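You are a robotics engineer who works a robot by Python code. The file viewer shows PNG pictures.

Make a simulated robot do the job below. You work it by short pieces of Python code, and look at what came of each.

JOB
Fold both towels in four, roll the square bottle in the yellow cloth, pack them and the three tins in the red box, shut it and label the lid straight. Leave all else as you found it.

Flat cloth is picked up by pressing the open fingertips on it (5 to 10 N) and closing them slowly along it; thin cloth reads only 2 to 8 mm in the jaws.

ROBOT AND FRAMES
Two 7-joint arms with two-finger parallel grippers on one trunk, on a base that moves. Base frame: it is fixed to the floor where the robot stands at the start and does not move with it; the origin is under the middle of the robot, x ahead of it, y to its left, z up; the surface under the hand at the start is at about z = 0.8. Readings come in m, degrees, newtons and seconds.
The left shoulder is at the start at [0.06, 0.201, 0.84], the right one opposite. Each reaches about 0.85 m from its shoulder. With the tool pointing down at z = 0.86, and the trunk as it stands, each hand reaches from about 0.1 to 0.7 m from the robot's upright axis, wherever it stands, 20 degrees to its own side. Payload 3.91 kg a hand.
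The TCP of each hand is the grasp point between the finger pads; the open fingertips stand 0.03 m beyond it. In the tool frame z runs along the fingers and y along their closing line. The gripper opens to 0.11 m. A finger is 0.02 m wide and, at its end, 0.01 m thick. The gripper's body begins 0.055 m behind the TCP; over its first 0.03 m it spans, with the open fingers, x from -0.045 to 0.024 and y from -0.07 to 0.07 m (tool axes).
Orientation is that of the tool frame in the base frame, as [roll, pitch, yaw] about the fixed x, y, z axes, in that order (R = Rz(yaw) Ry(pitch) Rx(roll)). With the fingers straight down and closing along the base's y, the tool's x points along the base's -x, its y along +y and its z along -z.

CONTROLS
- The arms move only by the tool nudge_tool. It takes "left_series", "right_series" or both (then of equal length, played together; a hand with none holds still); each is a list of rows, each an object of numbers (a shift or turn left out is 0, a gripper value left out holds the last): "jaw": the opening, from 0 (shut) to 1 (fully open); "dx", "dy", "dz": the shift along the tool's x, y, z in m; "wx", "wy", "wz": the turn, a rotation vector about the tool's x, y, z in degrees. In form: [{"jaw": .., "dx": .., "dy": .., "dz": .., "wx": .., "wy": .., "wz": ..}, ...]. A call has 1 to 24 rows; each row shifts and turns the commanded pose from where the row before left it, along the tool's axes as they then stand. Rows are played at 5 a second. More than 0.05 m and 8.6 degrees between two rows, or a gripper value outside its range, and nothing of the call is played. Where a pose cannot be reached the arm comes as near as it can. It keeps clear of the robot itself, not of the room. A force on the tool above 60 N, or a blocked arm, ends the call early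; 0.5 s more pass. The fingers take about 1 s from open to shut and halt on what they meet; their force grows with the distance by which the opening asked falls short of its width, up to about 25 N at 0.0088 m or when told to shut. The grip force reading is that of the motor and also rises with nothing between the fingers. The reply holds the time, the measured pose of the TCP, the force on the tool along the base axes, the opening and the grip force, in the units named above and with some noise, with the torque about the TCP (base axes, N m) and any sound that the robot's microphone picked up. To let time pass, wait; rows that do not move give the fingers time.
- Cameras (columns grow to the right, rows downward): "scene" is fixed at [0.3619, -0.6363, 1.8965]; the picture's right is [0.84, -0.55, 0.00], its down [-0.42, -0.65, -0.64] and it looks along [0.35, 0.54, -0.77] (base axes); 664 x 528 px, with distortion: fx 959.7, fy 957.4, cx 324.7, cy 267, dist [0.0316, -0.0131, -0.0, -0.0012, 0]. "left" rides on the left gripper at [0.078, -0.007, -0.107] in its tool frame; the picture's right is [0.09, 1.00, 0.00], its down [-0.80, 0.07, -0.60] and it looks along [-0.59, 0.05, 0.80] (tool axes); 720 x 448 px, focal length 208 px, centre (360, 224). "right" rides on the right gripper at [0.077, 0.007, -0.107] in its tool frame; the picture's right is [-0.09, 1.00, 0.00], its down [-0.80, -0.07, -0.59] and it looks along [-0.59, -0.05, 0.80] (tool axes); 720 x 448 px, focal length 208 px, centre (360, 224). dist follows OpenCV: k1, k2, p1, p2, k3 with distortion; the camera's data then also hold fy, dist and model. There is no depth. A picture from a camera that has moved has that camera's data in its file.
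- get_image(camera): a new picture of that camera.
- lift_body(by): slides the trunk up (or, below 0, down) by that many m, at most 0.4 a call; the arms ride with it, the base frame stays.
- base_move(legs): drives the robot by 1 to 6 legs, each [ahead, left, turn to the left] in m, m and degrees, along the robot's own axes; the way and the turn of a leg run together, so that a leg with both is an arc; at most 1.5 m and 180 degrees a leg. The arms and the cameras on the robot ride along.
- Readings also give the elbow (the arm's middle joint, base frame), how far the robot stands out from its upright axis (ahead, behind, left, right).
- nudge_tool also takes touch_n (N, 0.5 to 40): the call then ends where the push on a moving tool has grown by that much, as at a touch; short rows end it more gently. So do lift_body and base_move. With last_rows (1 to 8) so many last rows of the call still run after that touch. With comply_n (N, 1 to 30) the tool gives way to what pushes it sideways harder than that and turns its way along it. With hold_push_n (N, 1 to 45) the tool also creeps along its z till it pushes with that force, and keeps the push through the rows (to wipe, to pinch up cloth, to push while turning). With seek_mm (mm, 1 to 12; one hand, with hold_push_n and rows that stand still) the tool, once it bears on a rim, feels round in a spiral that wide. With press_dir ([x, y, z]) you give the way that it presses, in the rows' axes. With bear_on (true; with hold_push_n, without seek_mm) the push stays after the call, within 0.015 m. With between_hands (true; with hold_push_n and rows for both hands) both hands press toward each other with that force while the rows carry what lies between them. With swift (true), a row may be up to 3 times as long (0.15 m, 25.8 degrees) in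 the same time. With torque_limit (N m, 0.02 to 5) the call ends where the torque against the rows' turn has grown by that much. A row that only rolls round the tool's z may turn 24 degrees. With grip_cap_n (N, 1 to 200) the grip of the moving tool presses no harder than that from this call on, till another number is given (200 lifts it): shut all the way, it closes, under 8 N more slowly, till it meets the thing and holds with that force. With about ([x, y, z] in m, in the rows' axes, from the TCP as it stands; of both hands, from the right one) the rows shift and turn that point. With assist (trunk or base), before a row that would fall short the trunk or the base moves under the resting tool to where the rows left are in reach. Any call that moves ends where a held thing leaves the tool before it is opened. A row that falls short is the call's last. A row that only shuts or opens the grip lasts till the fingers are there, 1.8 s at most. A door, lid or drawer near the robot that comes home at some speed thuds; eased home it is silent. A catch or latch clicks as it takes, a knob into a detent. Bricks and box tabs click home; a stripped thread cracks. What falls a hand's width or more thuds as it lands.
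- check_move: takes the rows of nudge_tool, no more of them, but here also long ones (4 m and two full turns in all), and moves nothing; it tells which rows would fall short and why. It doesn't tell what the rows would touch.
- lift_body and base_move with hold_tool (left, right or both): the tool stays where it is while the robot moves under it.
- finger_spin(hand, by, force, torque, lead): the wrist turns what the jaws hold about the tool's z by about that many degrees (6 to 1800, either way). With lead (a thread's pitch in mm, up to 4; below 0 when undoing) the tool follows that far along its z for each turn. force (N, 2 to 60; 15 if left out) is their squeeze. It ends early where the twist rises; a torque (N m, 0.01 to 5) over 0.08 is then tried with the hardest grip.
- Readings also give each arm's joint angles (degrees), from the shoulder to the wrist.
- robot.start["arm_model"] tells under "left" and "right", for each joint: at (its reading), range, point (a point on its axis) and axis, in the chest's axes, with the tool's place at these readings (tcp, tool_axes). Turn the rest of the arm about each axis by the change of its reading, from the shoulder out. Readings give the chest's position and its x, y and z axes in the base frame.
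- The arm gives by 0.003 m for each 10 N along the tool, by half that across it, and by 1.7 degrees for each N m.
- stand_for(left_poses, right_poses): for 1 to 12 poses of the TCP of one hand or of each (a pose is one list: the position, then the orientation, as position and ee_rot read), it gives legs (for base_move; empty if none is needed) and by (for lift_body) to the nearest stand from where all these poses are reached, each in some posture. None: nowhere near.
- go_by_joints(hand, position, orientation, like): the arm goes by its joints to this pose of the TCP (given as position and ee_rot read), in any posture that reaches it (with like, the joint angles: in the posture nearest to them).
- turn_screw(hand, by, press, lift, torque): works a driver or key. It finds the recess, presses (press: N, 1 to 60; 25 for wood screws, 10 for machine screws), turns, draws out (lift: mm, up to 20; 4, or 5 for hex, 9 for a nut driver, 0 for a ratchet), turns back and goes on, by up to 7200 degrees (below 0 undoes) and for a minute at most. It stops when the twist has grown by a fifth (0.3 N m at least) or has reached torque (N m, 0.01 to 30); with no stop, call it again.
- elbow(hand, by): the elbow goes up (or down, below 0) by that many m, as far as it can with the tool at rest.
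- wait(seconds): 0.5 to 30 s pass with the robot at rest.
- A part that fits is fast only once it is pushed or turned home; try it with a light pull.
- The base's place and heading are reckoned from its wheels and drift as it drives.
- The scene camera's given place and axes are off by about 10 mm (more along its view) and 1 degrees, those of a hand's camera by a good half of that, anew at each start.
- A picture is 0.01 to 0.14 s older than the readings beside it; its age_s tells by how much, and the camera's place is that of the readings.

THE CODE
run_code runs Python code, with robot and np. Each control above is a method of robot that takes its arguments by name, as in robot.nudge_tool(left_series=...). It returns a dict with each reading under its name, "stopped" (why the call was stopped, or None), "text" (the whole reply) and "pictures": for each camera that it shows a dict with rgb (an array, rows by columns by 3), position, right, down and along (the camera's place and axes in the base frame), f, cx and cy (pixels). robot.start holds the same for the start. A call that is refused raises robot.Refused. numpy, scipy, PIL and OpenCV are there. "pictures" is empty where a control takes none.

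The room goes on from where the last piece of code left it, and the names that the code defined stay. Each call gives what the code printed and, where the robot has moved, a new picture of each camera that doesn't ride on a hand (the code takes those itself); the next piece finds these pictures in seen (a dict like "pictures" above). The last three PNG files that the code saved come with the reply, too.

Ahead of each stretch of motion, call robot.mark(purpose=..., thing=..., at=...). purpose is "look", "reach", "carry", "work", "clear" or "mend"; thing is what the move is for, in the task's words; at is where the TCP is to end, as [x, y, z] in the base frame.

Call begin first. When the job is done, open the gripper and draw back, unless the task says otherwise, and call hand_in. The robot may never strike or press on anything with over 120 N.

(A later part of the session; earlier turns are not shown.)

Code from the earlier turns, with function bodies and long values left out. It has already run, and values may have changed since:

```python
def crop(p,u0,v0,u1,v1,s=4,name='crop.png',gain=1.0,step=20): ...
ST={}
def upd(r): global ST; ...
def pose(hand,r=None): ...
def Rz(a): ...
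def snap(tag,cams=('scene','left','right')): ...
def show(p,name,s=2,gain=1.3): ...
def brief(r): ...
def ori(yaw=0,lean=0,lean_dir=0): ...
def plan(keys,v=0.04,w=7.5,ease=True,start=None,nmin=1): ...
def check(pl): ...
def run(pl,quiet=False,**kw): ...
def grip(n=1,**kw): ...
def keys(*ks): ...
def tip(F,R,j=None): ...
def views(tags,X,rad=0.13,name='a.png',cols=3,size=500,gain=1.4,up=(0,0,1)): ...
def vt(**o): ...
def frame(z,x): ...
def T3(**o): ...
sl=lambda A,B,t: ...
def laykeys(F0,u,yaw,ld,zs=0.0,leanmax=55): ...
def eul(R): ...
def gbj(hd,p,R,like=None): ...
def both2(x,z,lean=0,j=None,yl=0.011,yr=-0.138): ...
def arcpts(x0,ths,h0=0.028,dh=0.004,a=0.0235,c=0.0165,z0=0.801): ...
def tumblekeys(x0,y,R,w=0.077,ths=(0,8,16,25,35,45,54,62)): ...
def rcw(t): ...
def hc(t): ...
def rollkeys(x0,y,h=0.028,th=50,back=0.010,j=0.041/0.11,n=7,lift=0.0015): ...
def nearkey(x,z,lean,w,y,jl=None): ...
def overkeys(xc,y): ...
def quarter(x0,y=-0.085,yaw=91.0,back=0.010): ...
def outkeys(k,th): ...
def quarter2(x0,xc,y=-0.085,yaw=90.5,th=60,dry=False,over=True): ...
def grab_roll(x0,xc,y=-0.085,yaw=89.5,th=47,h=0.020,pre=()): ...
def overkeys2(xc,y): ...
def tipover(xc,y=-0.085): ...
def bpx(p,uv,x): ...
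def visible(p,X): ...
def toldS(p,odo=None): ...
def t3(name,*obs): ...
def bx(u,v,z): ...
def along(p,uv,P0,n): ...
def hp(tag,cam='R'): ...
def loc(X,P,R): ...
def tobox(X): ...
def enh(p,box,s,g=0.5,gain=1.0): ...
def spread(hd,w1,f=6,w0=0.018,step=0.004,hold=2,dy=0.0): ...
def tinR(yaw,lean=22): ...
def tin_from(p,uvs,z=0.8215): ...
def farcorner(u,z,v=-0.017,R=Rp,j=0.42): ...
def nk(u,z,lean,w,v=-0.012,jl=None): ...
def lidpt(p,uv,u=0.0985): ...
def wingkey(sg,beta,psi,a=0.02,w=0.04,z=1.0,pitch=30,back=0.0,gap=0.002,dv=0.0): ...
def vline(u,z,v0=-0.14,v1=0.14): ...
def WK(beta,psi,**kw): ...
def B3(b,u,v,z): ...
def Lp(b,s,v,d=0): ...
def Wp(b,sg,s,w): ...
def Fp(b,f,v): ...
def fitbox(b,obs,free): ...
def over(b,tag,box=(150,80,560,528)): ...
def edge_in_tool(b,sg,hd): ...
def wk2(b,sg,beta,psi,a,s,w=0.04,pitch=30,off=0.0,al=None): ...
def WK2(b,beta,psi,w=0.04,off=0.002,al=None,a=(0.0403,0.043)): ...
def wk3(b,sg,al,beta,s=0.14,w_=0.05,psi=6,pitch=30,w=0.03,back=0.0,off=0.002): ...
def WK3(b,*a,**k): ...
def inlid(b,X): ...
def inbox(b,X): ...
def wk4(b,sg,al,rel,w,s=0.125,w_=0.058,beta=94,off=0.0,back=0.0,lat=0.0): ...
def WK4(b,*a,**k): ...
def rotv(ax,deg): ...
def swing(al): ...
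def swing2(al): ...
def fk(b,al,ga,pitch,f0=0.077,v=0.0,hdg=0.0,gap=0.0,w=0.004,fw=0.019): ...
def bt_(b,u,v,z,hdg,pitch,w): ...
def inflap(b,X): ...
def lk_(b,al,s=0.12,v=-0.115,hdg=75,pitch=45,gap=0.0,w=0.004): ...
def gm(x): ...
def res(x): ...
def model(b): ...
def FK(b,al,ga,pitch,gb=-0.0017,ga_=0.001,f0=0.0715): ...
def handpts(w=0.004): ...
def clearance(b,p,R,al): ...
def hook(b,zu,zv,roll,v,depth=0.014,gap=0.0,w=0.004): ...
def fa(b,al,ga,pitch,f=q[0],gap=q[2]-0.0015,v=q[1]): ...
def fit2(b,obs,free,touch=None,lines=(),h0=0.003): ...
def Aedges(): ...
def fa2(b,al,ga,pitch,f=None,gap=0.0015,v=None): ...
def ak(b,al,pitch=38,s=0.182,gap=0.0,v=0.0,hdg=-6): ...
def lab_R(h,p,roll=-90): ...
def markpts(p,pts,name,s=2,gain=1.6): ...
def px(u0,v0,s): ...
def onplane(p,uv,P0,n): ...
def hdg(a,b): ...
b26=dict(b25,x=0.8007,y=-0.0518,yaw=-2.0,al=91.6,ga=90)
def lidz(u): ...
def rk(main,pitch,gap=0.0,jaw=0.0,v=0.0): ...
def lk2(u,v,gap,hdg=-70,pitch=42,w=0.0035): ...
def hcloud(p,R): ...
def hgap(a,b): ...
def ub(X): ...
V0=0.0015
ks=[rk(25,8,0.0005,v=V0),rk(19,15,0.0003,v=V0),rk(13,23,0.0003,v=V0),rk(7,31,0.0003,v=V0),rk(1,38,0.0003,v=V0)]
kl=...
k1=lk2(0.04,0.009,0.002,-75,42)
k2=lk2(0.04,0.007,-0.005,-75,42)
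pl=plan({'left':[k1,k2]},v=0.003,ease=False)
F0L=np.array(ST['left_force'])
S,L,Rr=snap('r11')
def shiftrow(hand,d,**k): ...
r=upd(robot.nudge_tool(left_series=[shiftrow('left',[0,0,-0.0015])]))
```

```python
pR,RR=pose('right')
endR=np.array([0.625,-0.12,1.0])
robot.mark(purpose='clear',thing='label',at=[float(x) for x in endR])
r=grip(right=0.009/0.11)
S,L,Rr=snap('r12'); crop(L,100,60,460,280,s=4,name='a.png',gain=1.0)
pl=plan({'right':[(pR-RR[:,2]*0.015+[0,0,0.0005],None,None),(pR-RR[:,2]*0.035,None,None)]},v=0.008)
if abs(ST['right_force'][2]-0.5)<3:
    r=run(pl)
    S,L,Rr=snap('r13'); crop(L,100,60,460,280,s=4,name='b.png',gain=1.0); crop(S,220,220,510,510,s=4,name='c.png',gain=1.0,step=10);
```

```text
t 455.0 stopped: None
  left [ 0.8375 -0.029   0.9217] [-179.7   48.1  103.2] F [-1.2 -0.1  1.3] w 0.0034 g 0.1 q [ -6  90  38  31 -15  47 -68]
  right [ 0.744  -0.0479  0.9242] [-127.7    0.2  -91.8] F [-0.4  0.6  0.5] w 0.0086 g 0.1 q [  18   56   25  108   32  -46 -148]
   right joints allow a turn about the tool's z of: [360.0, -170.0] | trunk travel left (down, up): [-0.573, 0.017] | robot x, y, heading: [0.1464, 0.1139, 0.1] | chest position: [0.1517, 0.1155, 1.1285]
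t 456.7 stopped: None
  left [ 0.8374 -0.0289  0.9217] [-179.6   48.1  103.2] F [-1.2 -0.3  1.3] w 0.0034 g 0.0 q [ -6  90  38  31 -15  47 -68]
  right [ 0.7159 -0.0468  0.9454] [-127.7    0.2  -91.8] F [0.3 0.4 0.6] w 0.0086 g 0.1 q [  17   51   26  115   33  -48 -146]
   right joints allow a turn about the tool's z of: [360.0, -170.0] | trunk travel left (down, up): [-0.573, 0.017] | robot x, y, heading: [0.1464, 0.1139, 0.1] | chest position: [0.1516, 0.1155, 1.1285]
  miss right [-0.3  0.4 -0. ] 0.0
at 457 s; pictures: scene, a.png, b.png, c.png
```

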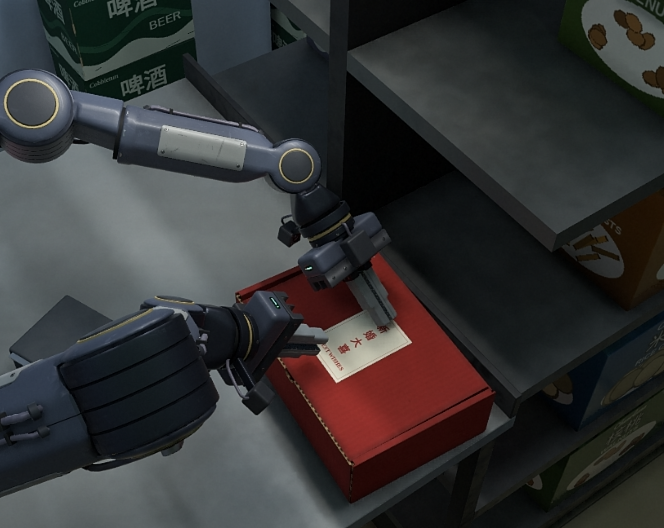

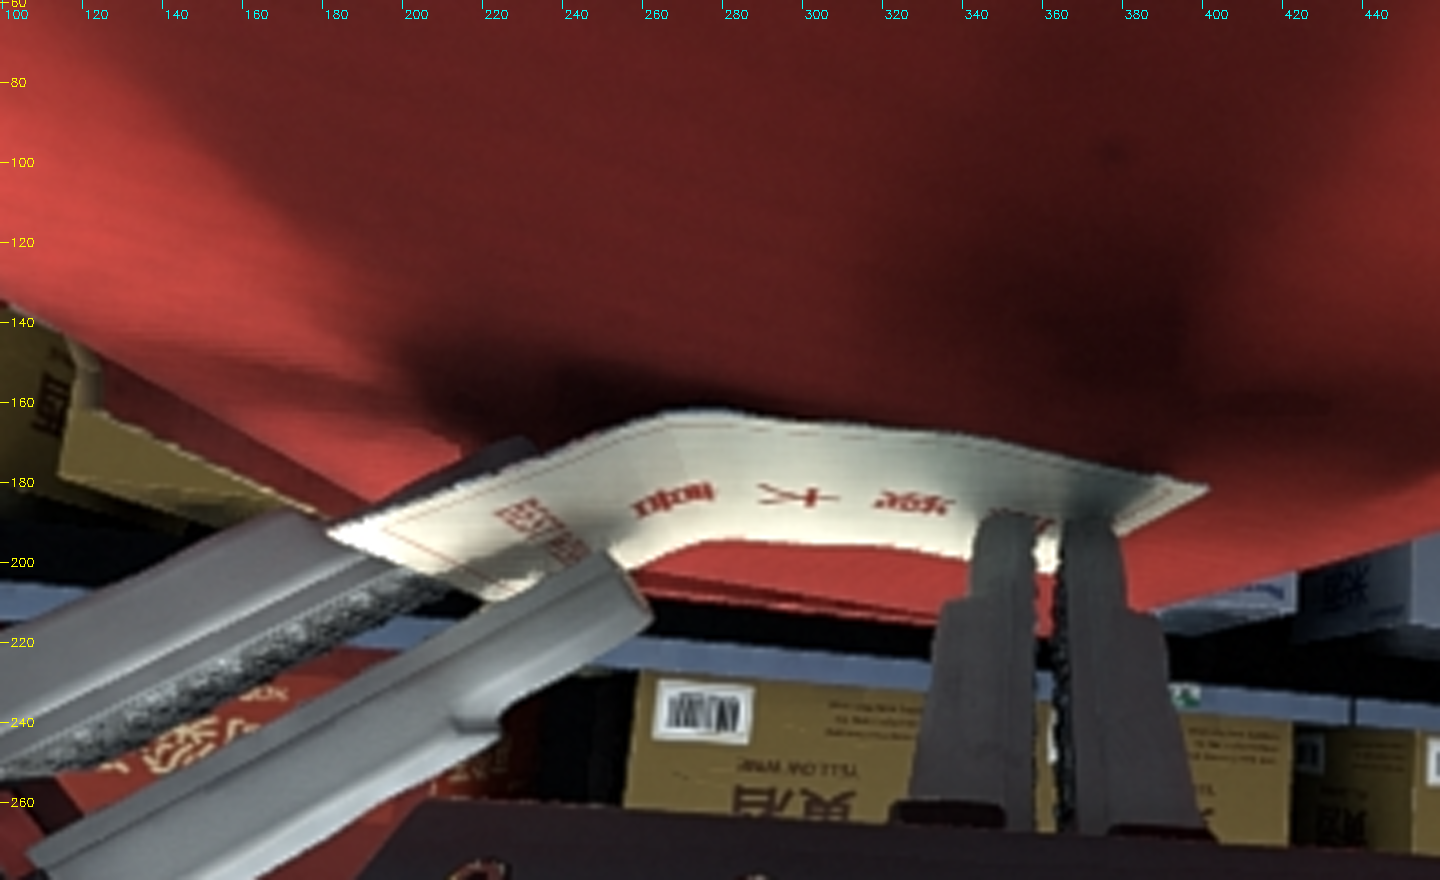

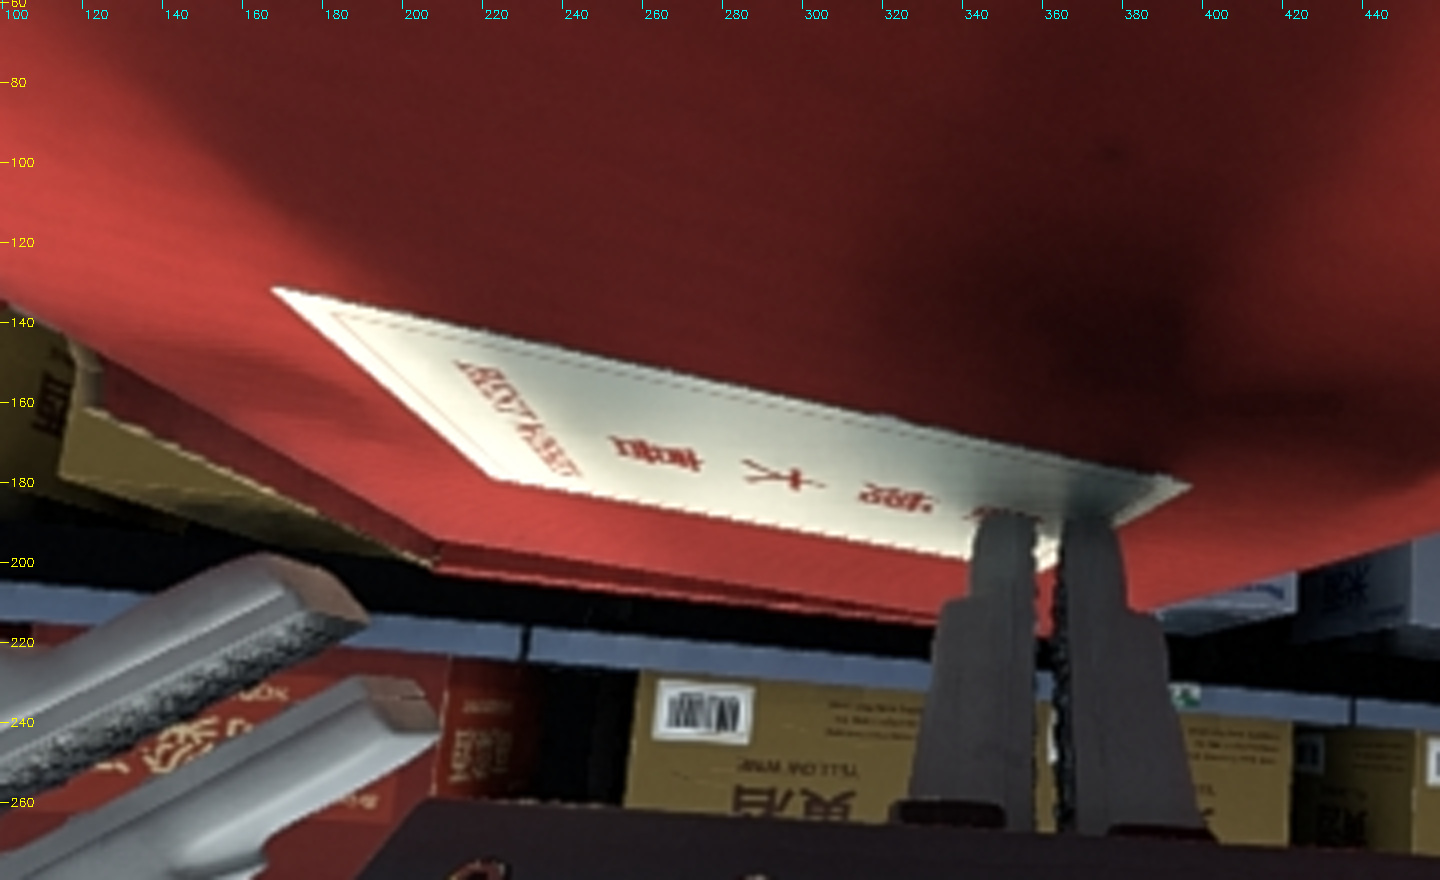

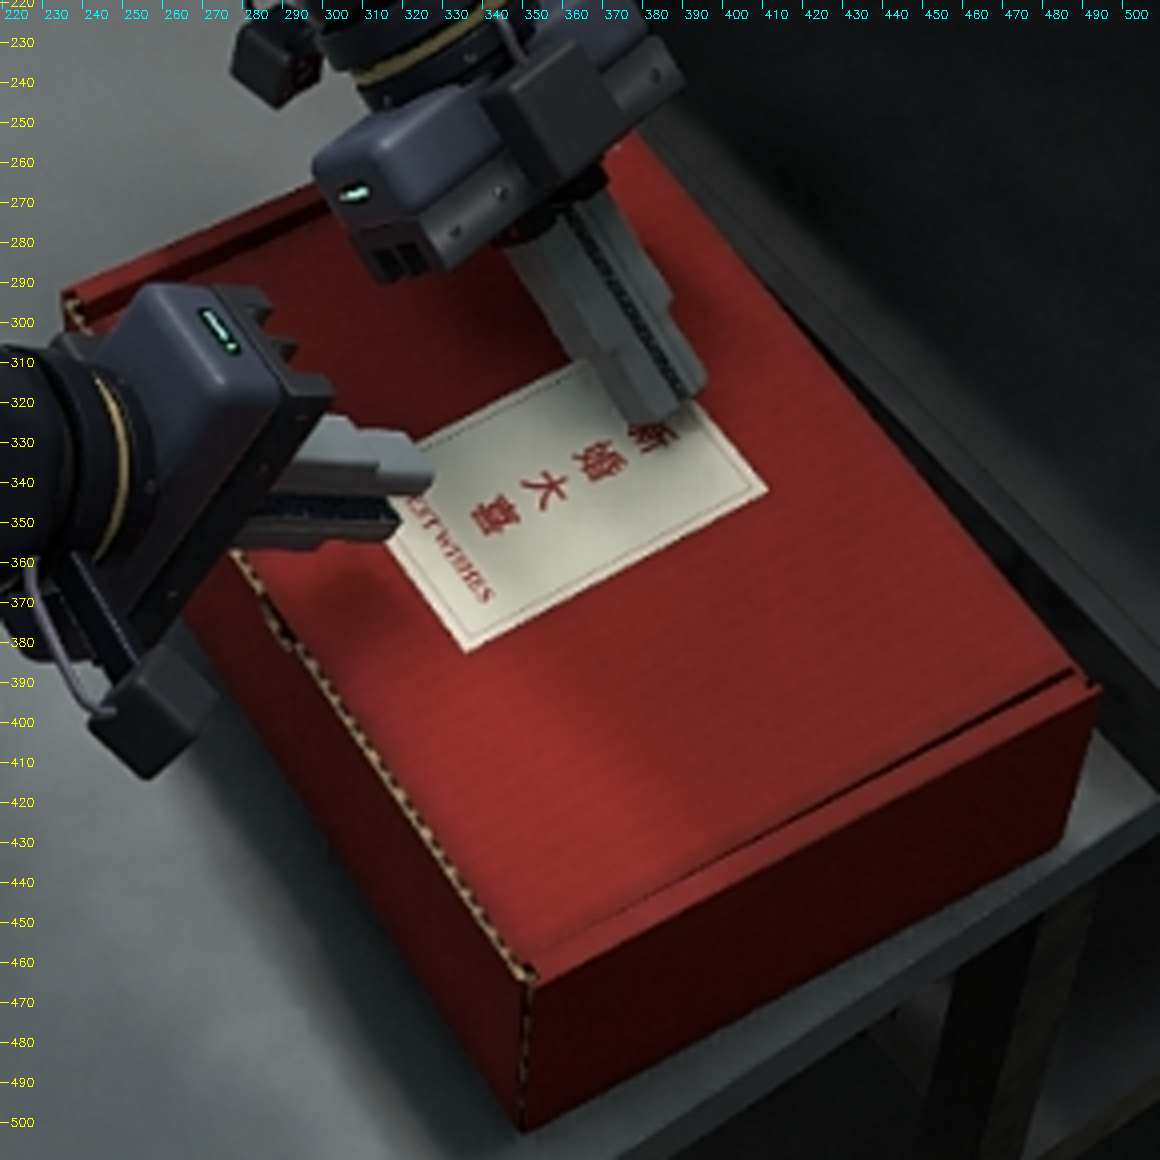

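```python
pR,RR=pose('right'); pL,RL=pose('left')
ue=Rz(b26['yaw'])@np.array([1.,0,0])
pl=plan({'right':[(pR+[-0.04,-0.015,0.03],None,0.3),(endR,lab_R(10,42,-60),0.9)],
         'left':[(pL-ue*0.001+[0,0,-0.0007],None,None),(pL-ue*0.009+[0,-0.001,-0.0011],None,None)]},v=0.025)
print(min(hgap(a,b) for a,b in zip(pl['right'],pl['left'])))
r=check(pl)
if 'every row' in r['text']:
    robot.mark(purpose='work',thing='label',at=[float(x) for x in lk2(-0.04,0,0,-75,42)[0]])
    r=run(pl); print('dF',np.array(ST['left_force'])-F0L)
    S,L,Rr=snap('r14'); crop(L,100,60,460,280,s=4,name='b.png',gain=1.0); crop(S,220,220,510,510,s=4,name='c.png',gain=1.0,step=10);
```

```text
0.03639942753823396
7 rows; check: every row is in reach
t 458.6 stopped: None
  left [ 0.8293 -0.0295  0.9213] [-179.8   48.2  103.2] F [-1.  -0.1  3.4] w 0.0034 g 0.1 q [ -5  89  38  35 -16  45 -67]
  right [ 0.6247 -0.1203  0.9999] [-136.2   22.  -101.4] F [-0.3  0.3  0.6] w 0.0989 g 0.2 q [  45   29   40  131   27  -25 -126]
   left joints allow a turn about the tool's z of: [110.0, -260.0] | right joints allow a turn about the tool's z of: [360.0, -210.0] | trunk travel left (down, up): [-0.573, 0.017] | robot x, y, heading: [0.1464, 0.1139, 0.1] | chest position: [0.151, 0.1153, 1.1281]
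  miss right [-0.3 -0.3 -0.1] 0.3
  miss left [0.9 0.1 0.7] 0.2
dF [0.  0.2 5. ]
at 459 s; pictures: scene, b.png, c.png
```

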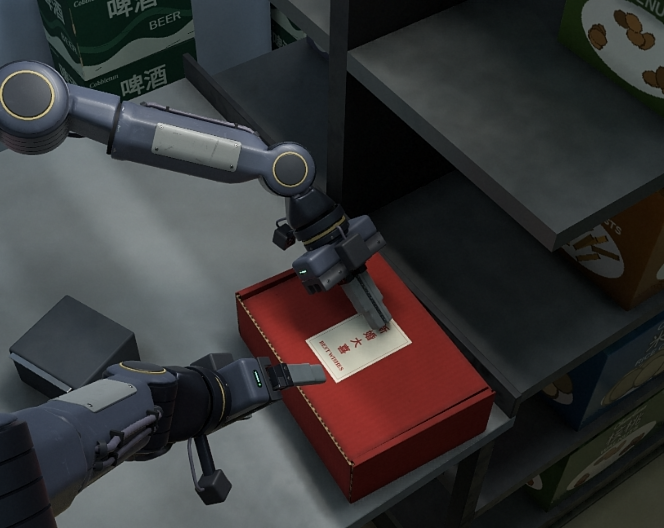

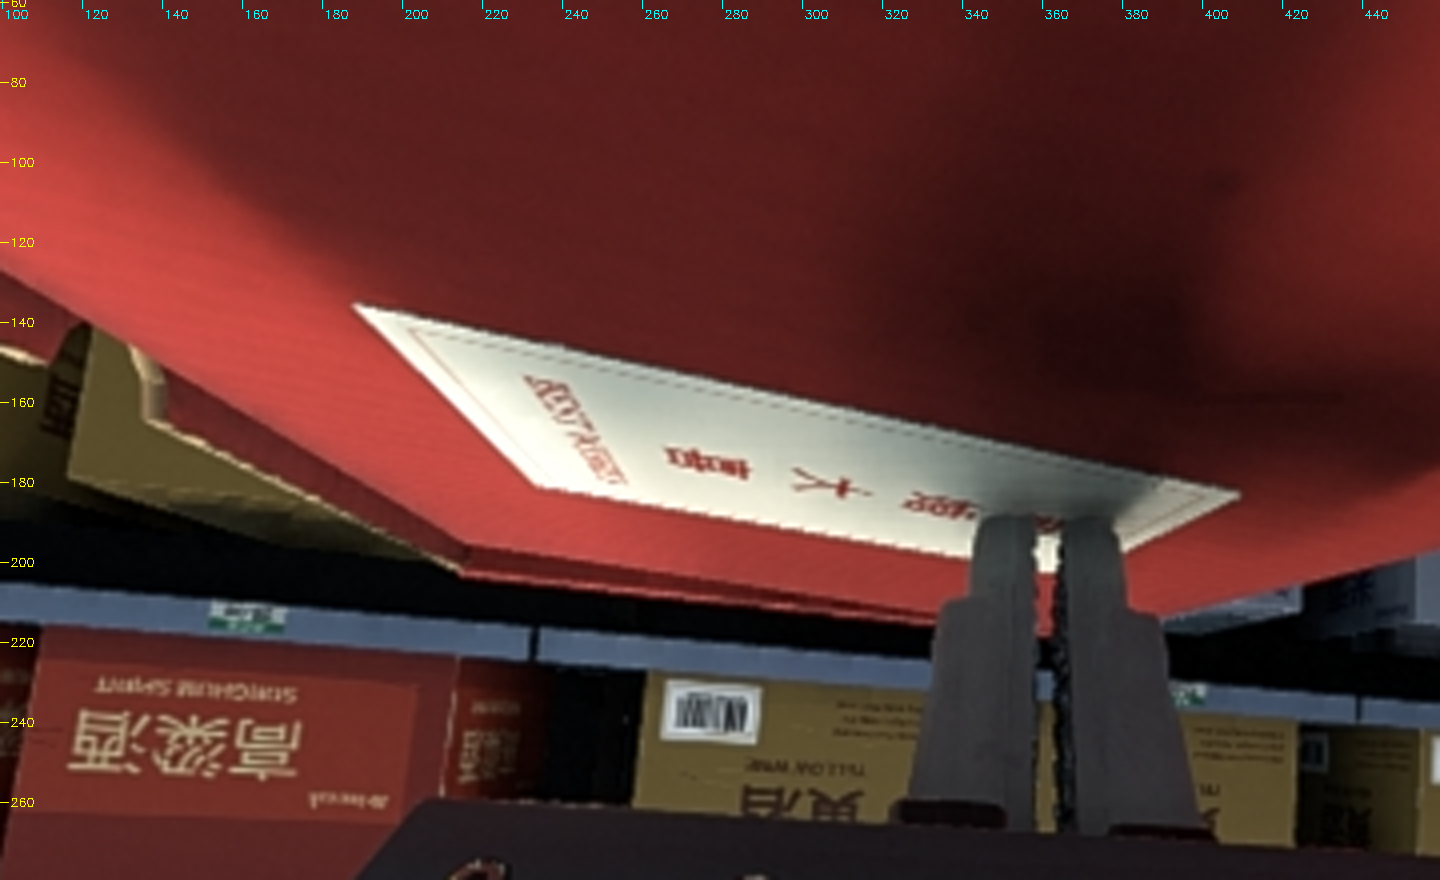

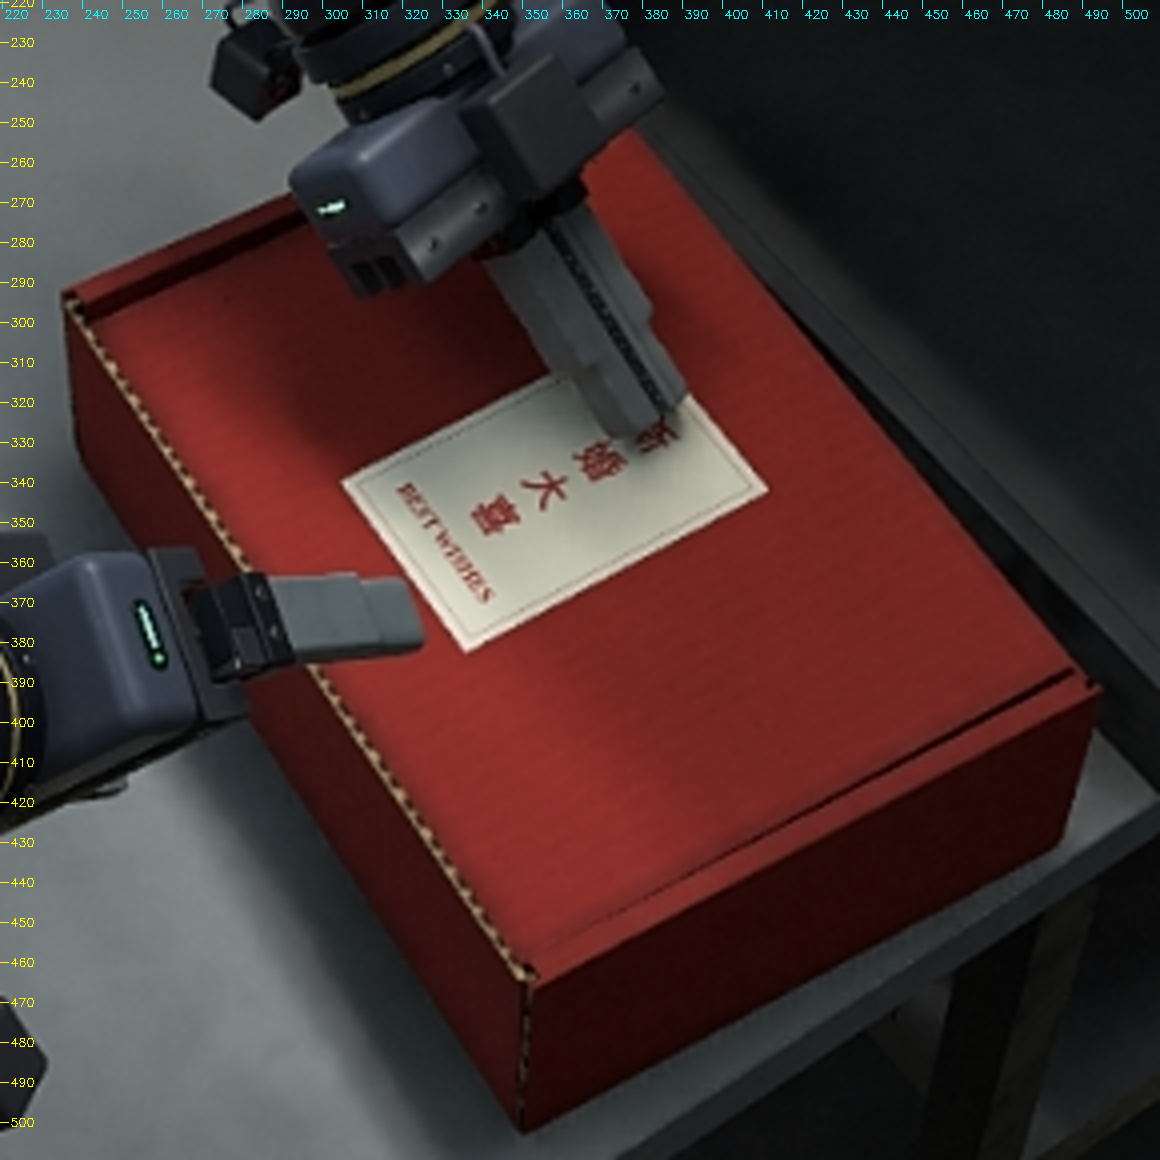

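```python
print(ST['left_ft_torque'])
pL,RL=pose('left')
d=-ue*0.076+[0,-0.004,-0.076*np.tan(np.radians(1.8))-0.0005]
n=10
rows=[shiftrow('left',d/n) for i in range(n)]
print(robot.check_move(left_series=rows)['text'], hgap(pose('right'),(pL+d,RL)))
robot.mark(purpose='work',thing='label',at=[float(x) for x in pL+d])
r=upd(robot.nudge_tool(left_series=rows)); brief(r); print('dF',np.array(ST['left_force'])-F0L,ST['left_ft_torque'])
S,L,Rr=snap('r15'); crop(L,200,60,560,280,s=4,name='b.png',gain=1.0); crop(S,220,220,510,510,s=4,name='c.png',gain=1.0,step=10); show(Rr,'a.png');
```

```text
[-0.23, -0.15, 0.07]
every row is in reach 0.0840340080322228
t 460.9 stopped: None
  left [ 0.7522 -0.0305  0.9182] [-179.8   48.2  103.1] F [-1.  -0.4  2.6] w 0.0034 g 0.1 q [  0  78  34  65 -16  26 -61]
  right [ 0.6248 -0.1206  1.0001] [-136.1   22.  -101.3] F [-0.4  0.5  0.4] w 0.0989 g 0.0 q [  45   29   40  131   27  -25 -126]
   left joints allow a turn about the tool's z of: [140.0, -280.0] | trunk travel left (down, up): [-0.573, 0.017] | robot x, y, heading: [0.1464, 0.1139, 0.1] | chest position: [0.1509, 0.1153, 1.1281]
dF [ 0.  -0.1  4.2] [-0.17, -0.15, 0.07]
at 461 s; pictures: scene, b.png, c.png, a.png
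```

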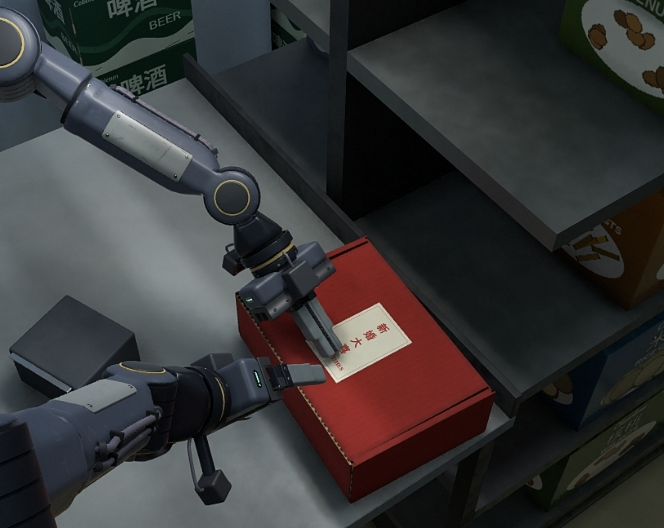

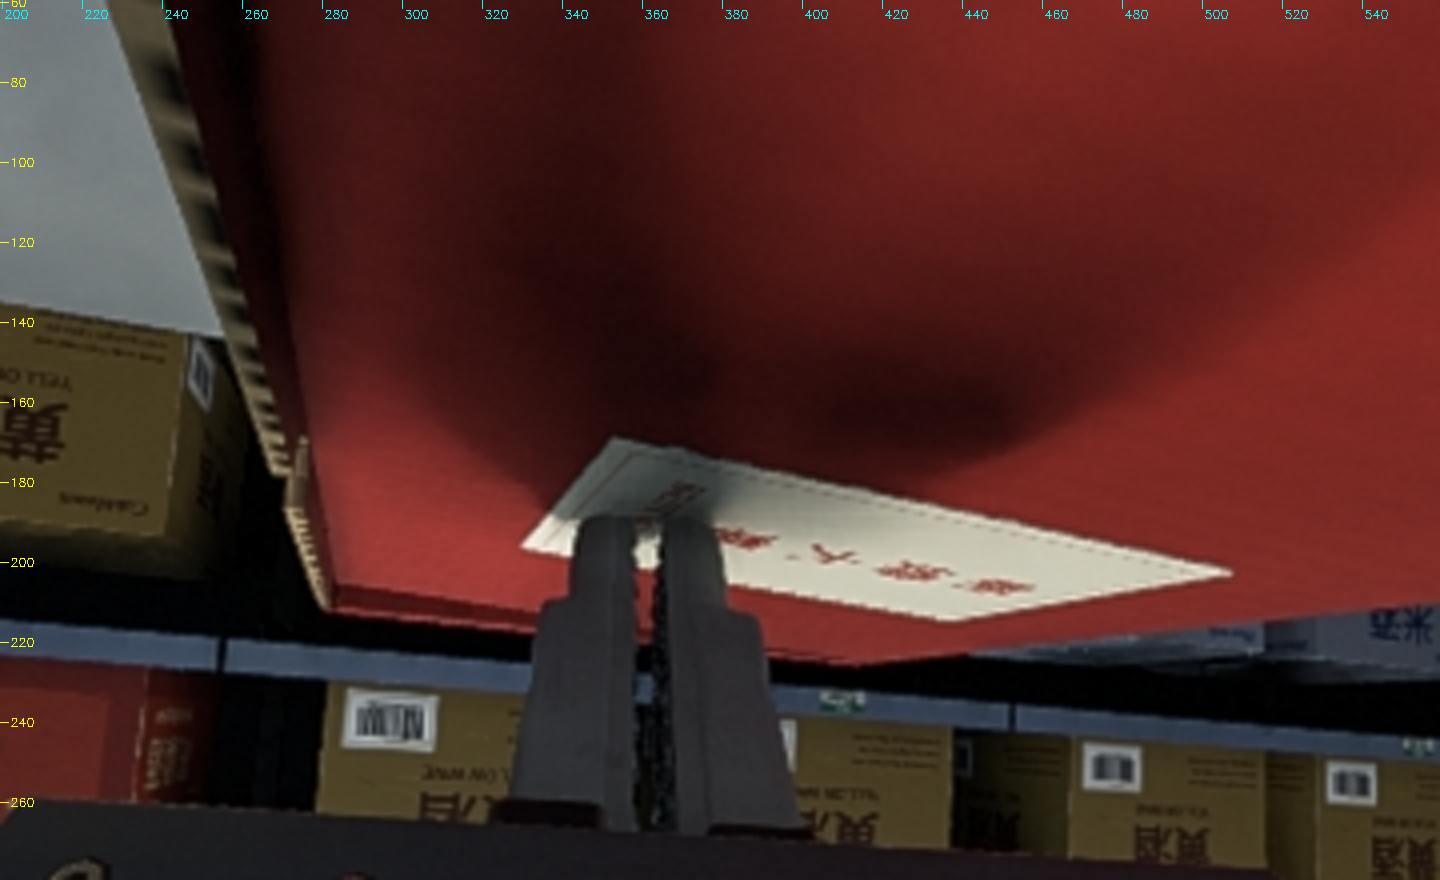

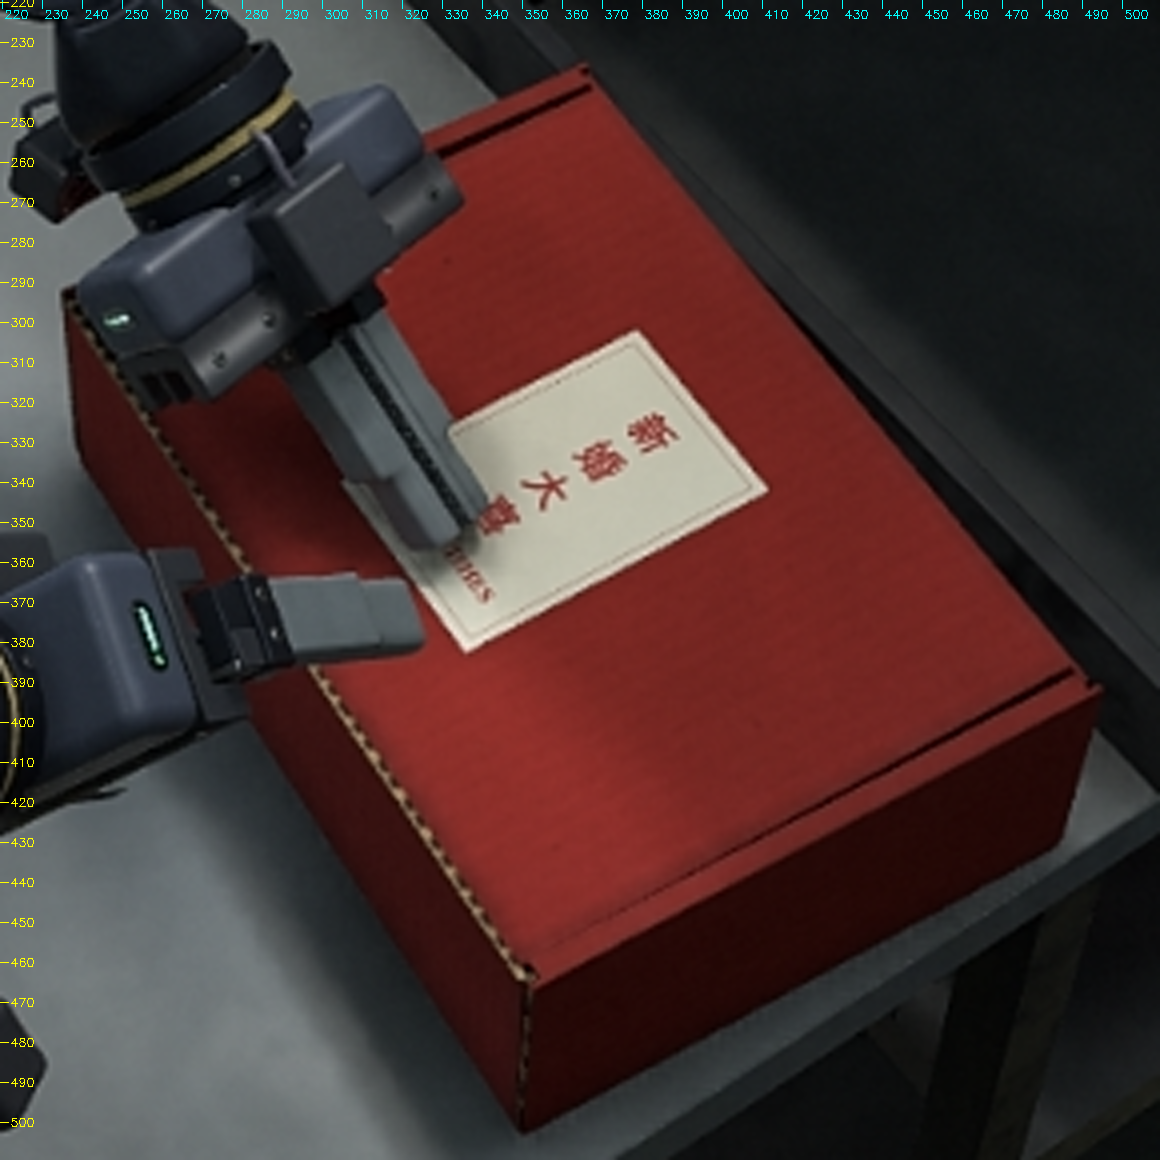

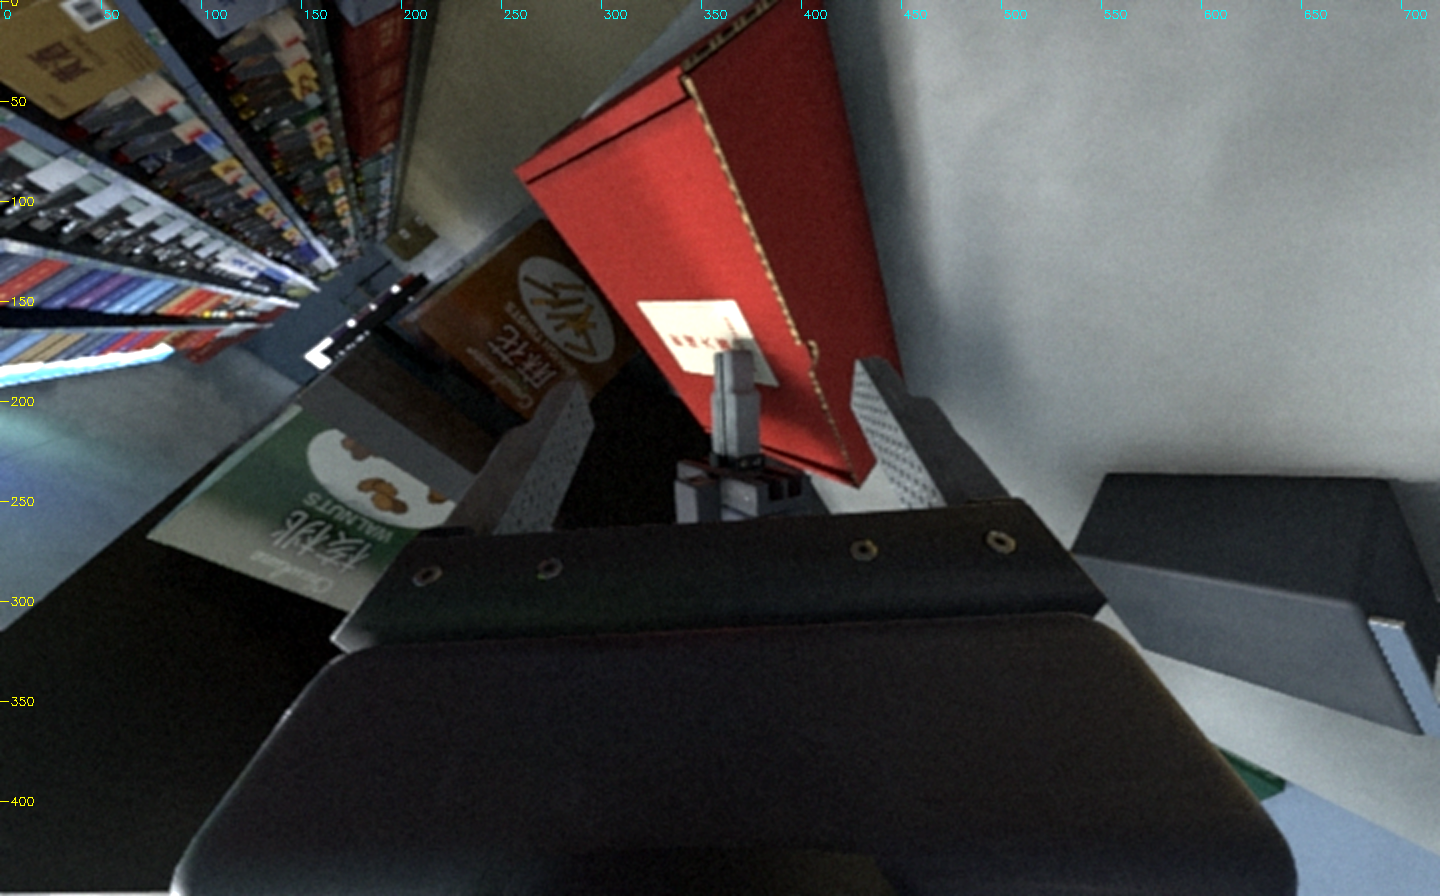

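```python
pL,RL=pose('left'); ve=Rz(b26['yaw'])@np.array([0,1.,0])
ct=pL+RL[:,2]*0.03+RL[:,0]*0.0095; uc,vc,_=Rz(-b26['yaw'])@(ct-[b26['x'],b26['y'],0]); print(uc,vc)
def sk(u,v): return (pL+ue*(u-uc)+ve*(v-vc)+[0,0,(u-uc)*0.027],RL,None)
loop=[(-0.044,-0.018),(-0.034,-0.028),(0.033,-0.028),(0.043,-0.018),(0.043,0.018),(0.033,0.028),(-0.034,0.028),(-0.044,0.026)]
pl=plan({'left':[sk(*x) for x in loop]},v=0.013)
r=check(pl); print(min(hgap(pose('right'),b) for b in pl['left']))
if 'every row' in r['text']:
    robot.mark(purpose='work',thing='label',at=[float(x) for x in pl['left'][-1][0]])
    r=run(pl); print('dF',np.array(ST['left_force'])-F0L,ST['left_ft_torque'])
    S,L,Rr=snap('r16'); crop(L,200,60,560,280,s=4,name='b.png',gain=1.0); crop(S,220,220,510,510,s=4,name='c.png',gain=1.0,step=10);
```

```text
-0.045138487745980074 0.004088579566184762
20 rows; check: every row is in reach
0.06108369606353682
t 465.4 stopped: None
  left [ 0.7543 -0.0084  0.9182] [-179.7   48.1  103.2] F [-1.3 -0.2  0.7] w 0.0034 g 0.1 q [  3  77  34  67 -15  27 -64]
  right [ 0.625  -0.1205  1.    ] [-136.1   21.9 -101.3] F [-0.1  0.6  0.4] w 0.0989 g 0.1 q [  45   29   40  131   27  -25 -126]
   left joints allow a turn about the tool's z of: [130.0, -280.0] | trunk travel left (down, up): [-0.573, 0.017] | robot x, y, heading: [0.1464, 0.1139, 0.1] | chest position: [0.1511, 0.1153, 1.128]
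  miss left [ 0.2  0.2 -0. ] 0.1
dF [-0.3  0.1  2.3] [-0.19, -0.15, 0.1]
at 465 s; pictures: scene, b.png, c.png
```

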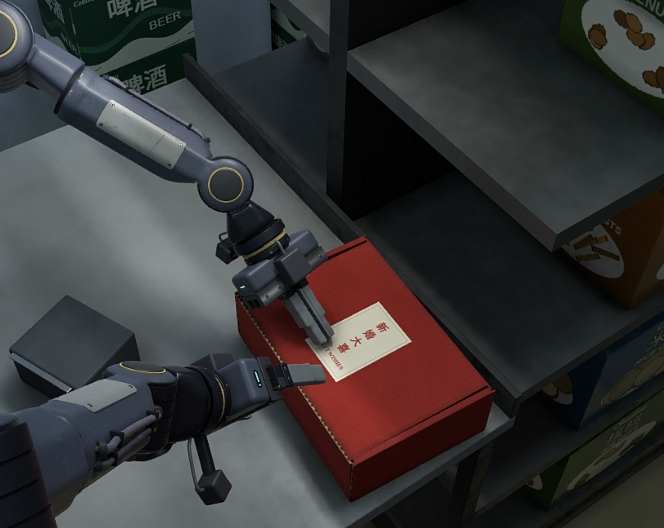

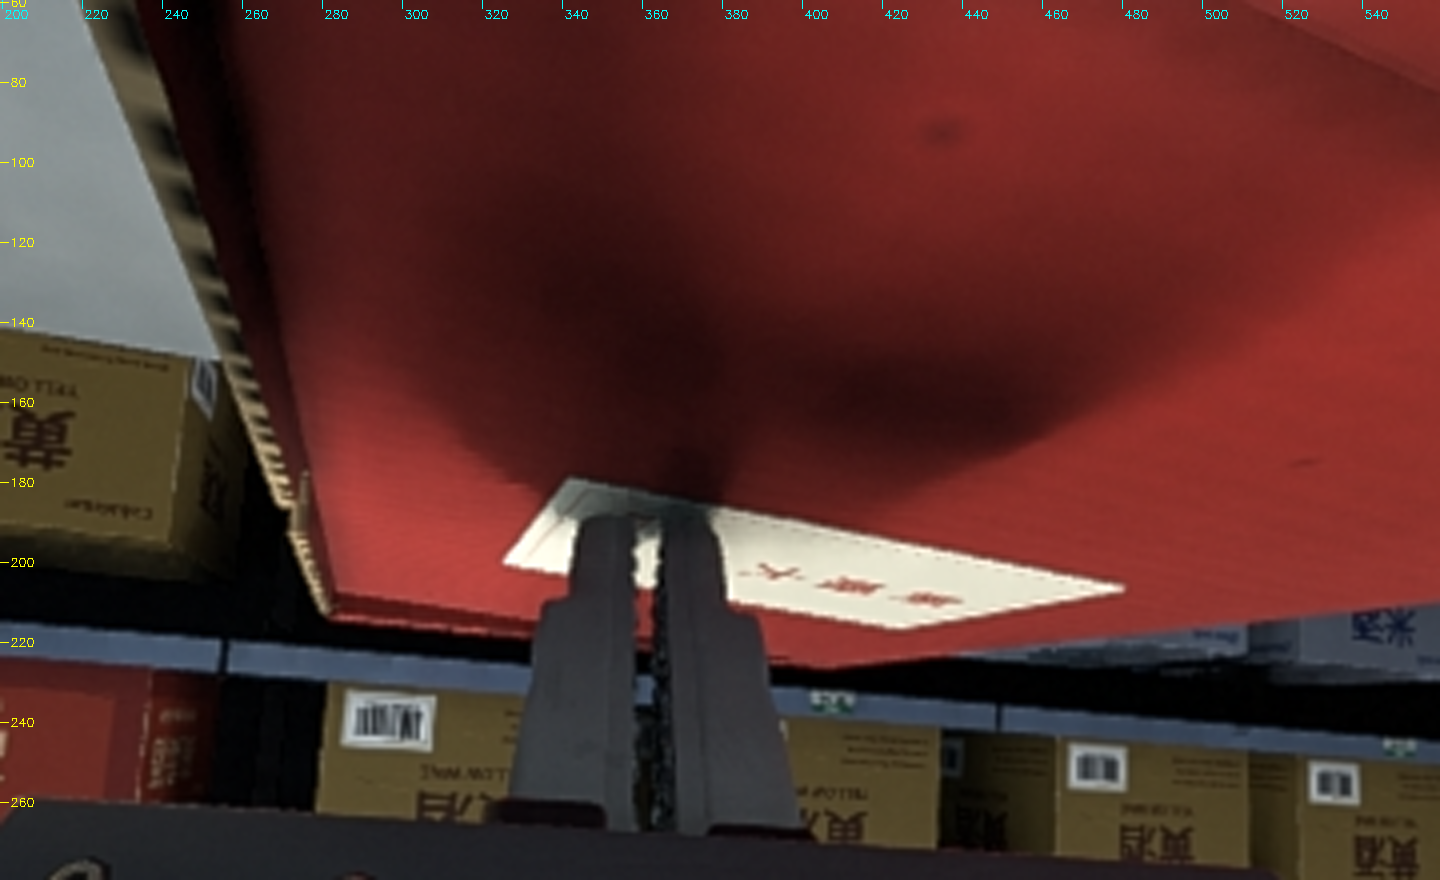

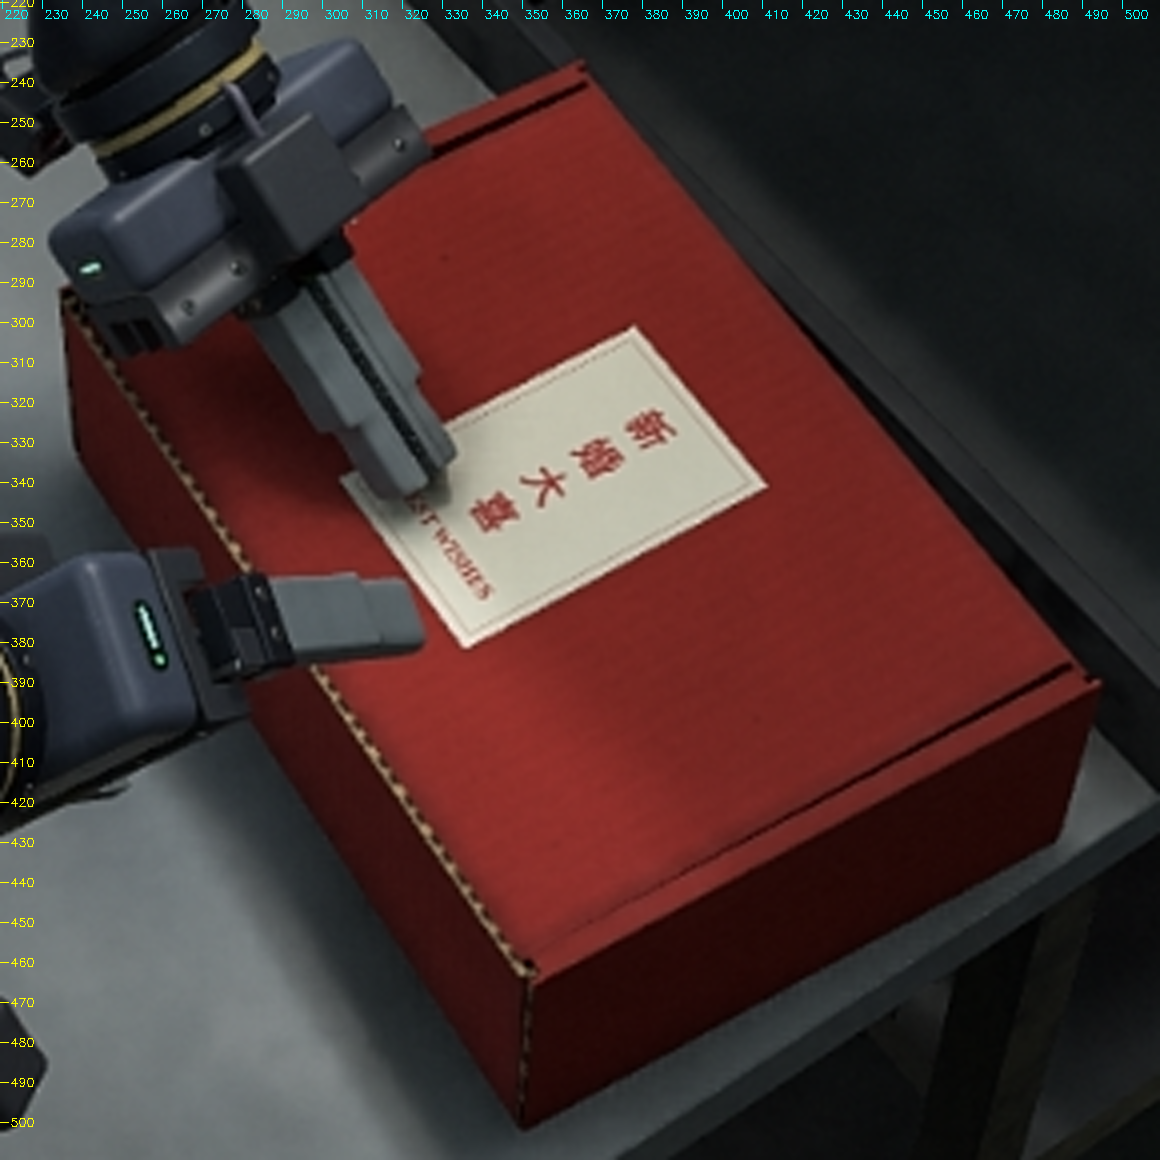

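```python
pL,RL=pose('left'); pR,RR=pose('right')
pl=plan({'left':[(pL+[-0.004,0.012,0.035],None,0.05),((0.65,0.19,1.04),ori(-50,40,-50),1.0)],
         'right':[(pR+[-0.008,-0.004,0.005],None,None),(pR+[-0.05,-0.04,0.03],None,1.0)]},v=0.035)
r=check(pl)
if 'every row' in r['text']:
    robot.mark(purpose='clear',thing='red box',at=[0.65,0.19,1.04])
    r=run(pl)
    S,L,Rr=snap('r17'); show(L,'a.png',gain=1.1); show(Rr,'b.png',gain=1.1); crop(S,220,220,510,510,s=4,name='c.png',gain=1.0,step=10);
```

```text
9 rows; check: every row is in reach
t 467.7 stopped: None
  left [0.6497 0.1895 1.0392] [-180.    40.   130.2] F [-0.8 -0.5 -1.7] w 0.1099 g 0.0 q [  9  30  21 113  -8  13 -40]
  right [ 0.5751 -0.1604  1.0301] [-136.1   21.9 -101.2] F [-0.3  0.5  0.3] w 0.109 g 0.0 q [  69   16   54  137   12  -14 -114]
   left joints allow a turn about the tool's z of: [180.0, -280.0] | right joints allow a turn about the tool's z of: [360.0, -200.0] | trunk travel left (down, up): [-0.573, 0.017] | robot x, y, heading: [0.1464, 0.1139, 0.1] | chest position: [0.1505, 0.1157, 1.1281]
  miss left [-0.3 -0.5 -0.8] 0.2
  miss right [0.1 0.1 0.1] 0.1
at 468 s; pictures: scene, a.png, b.png, c.png
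```

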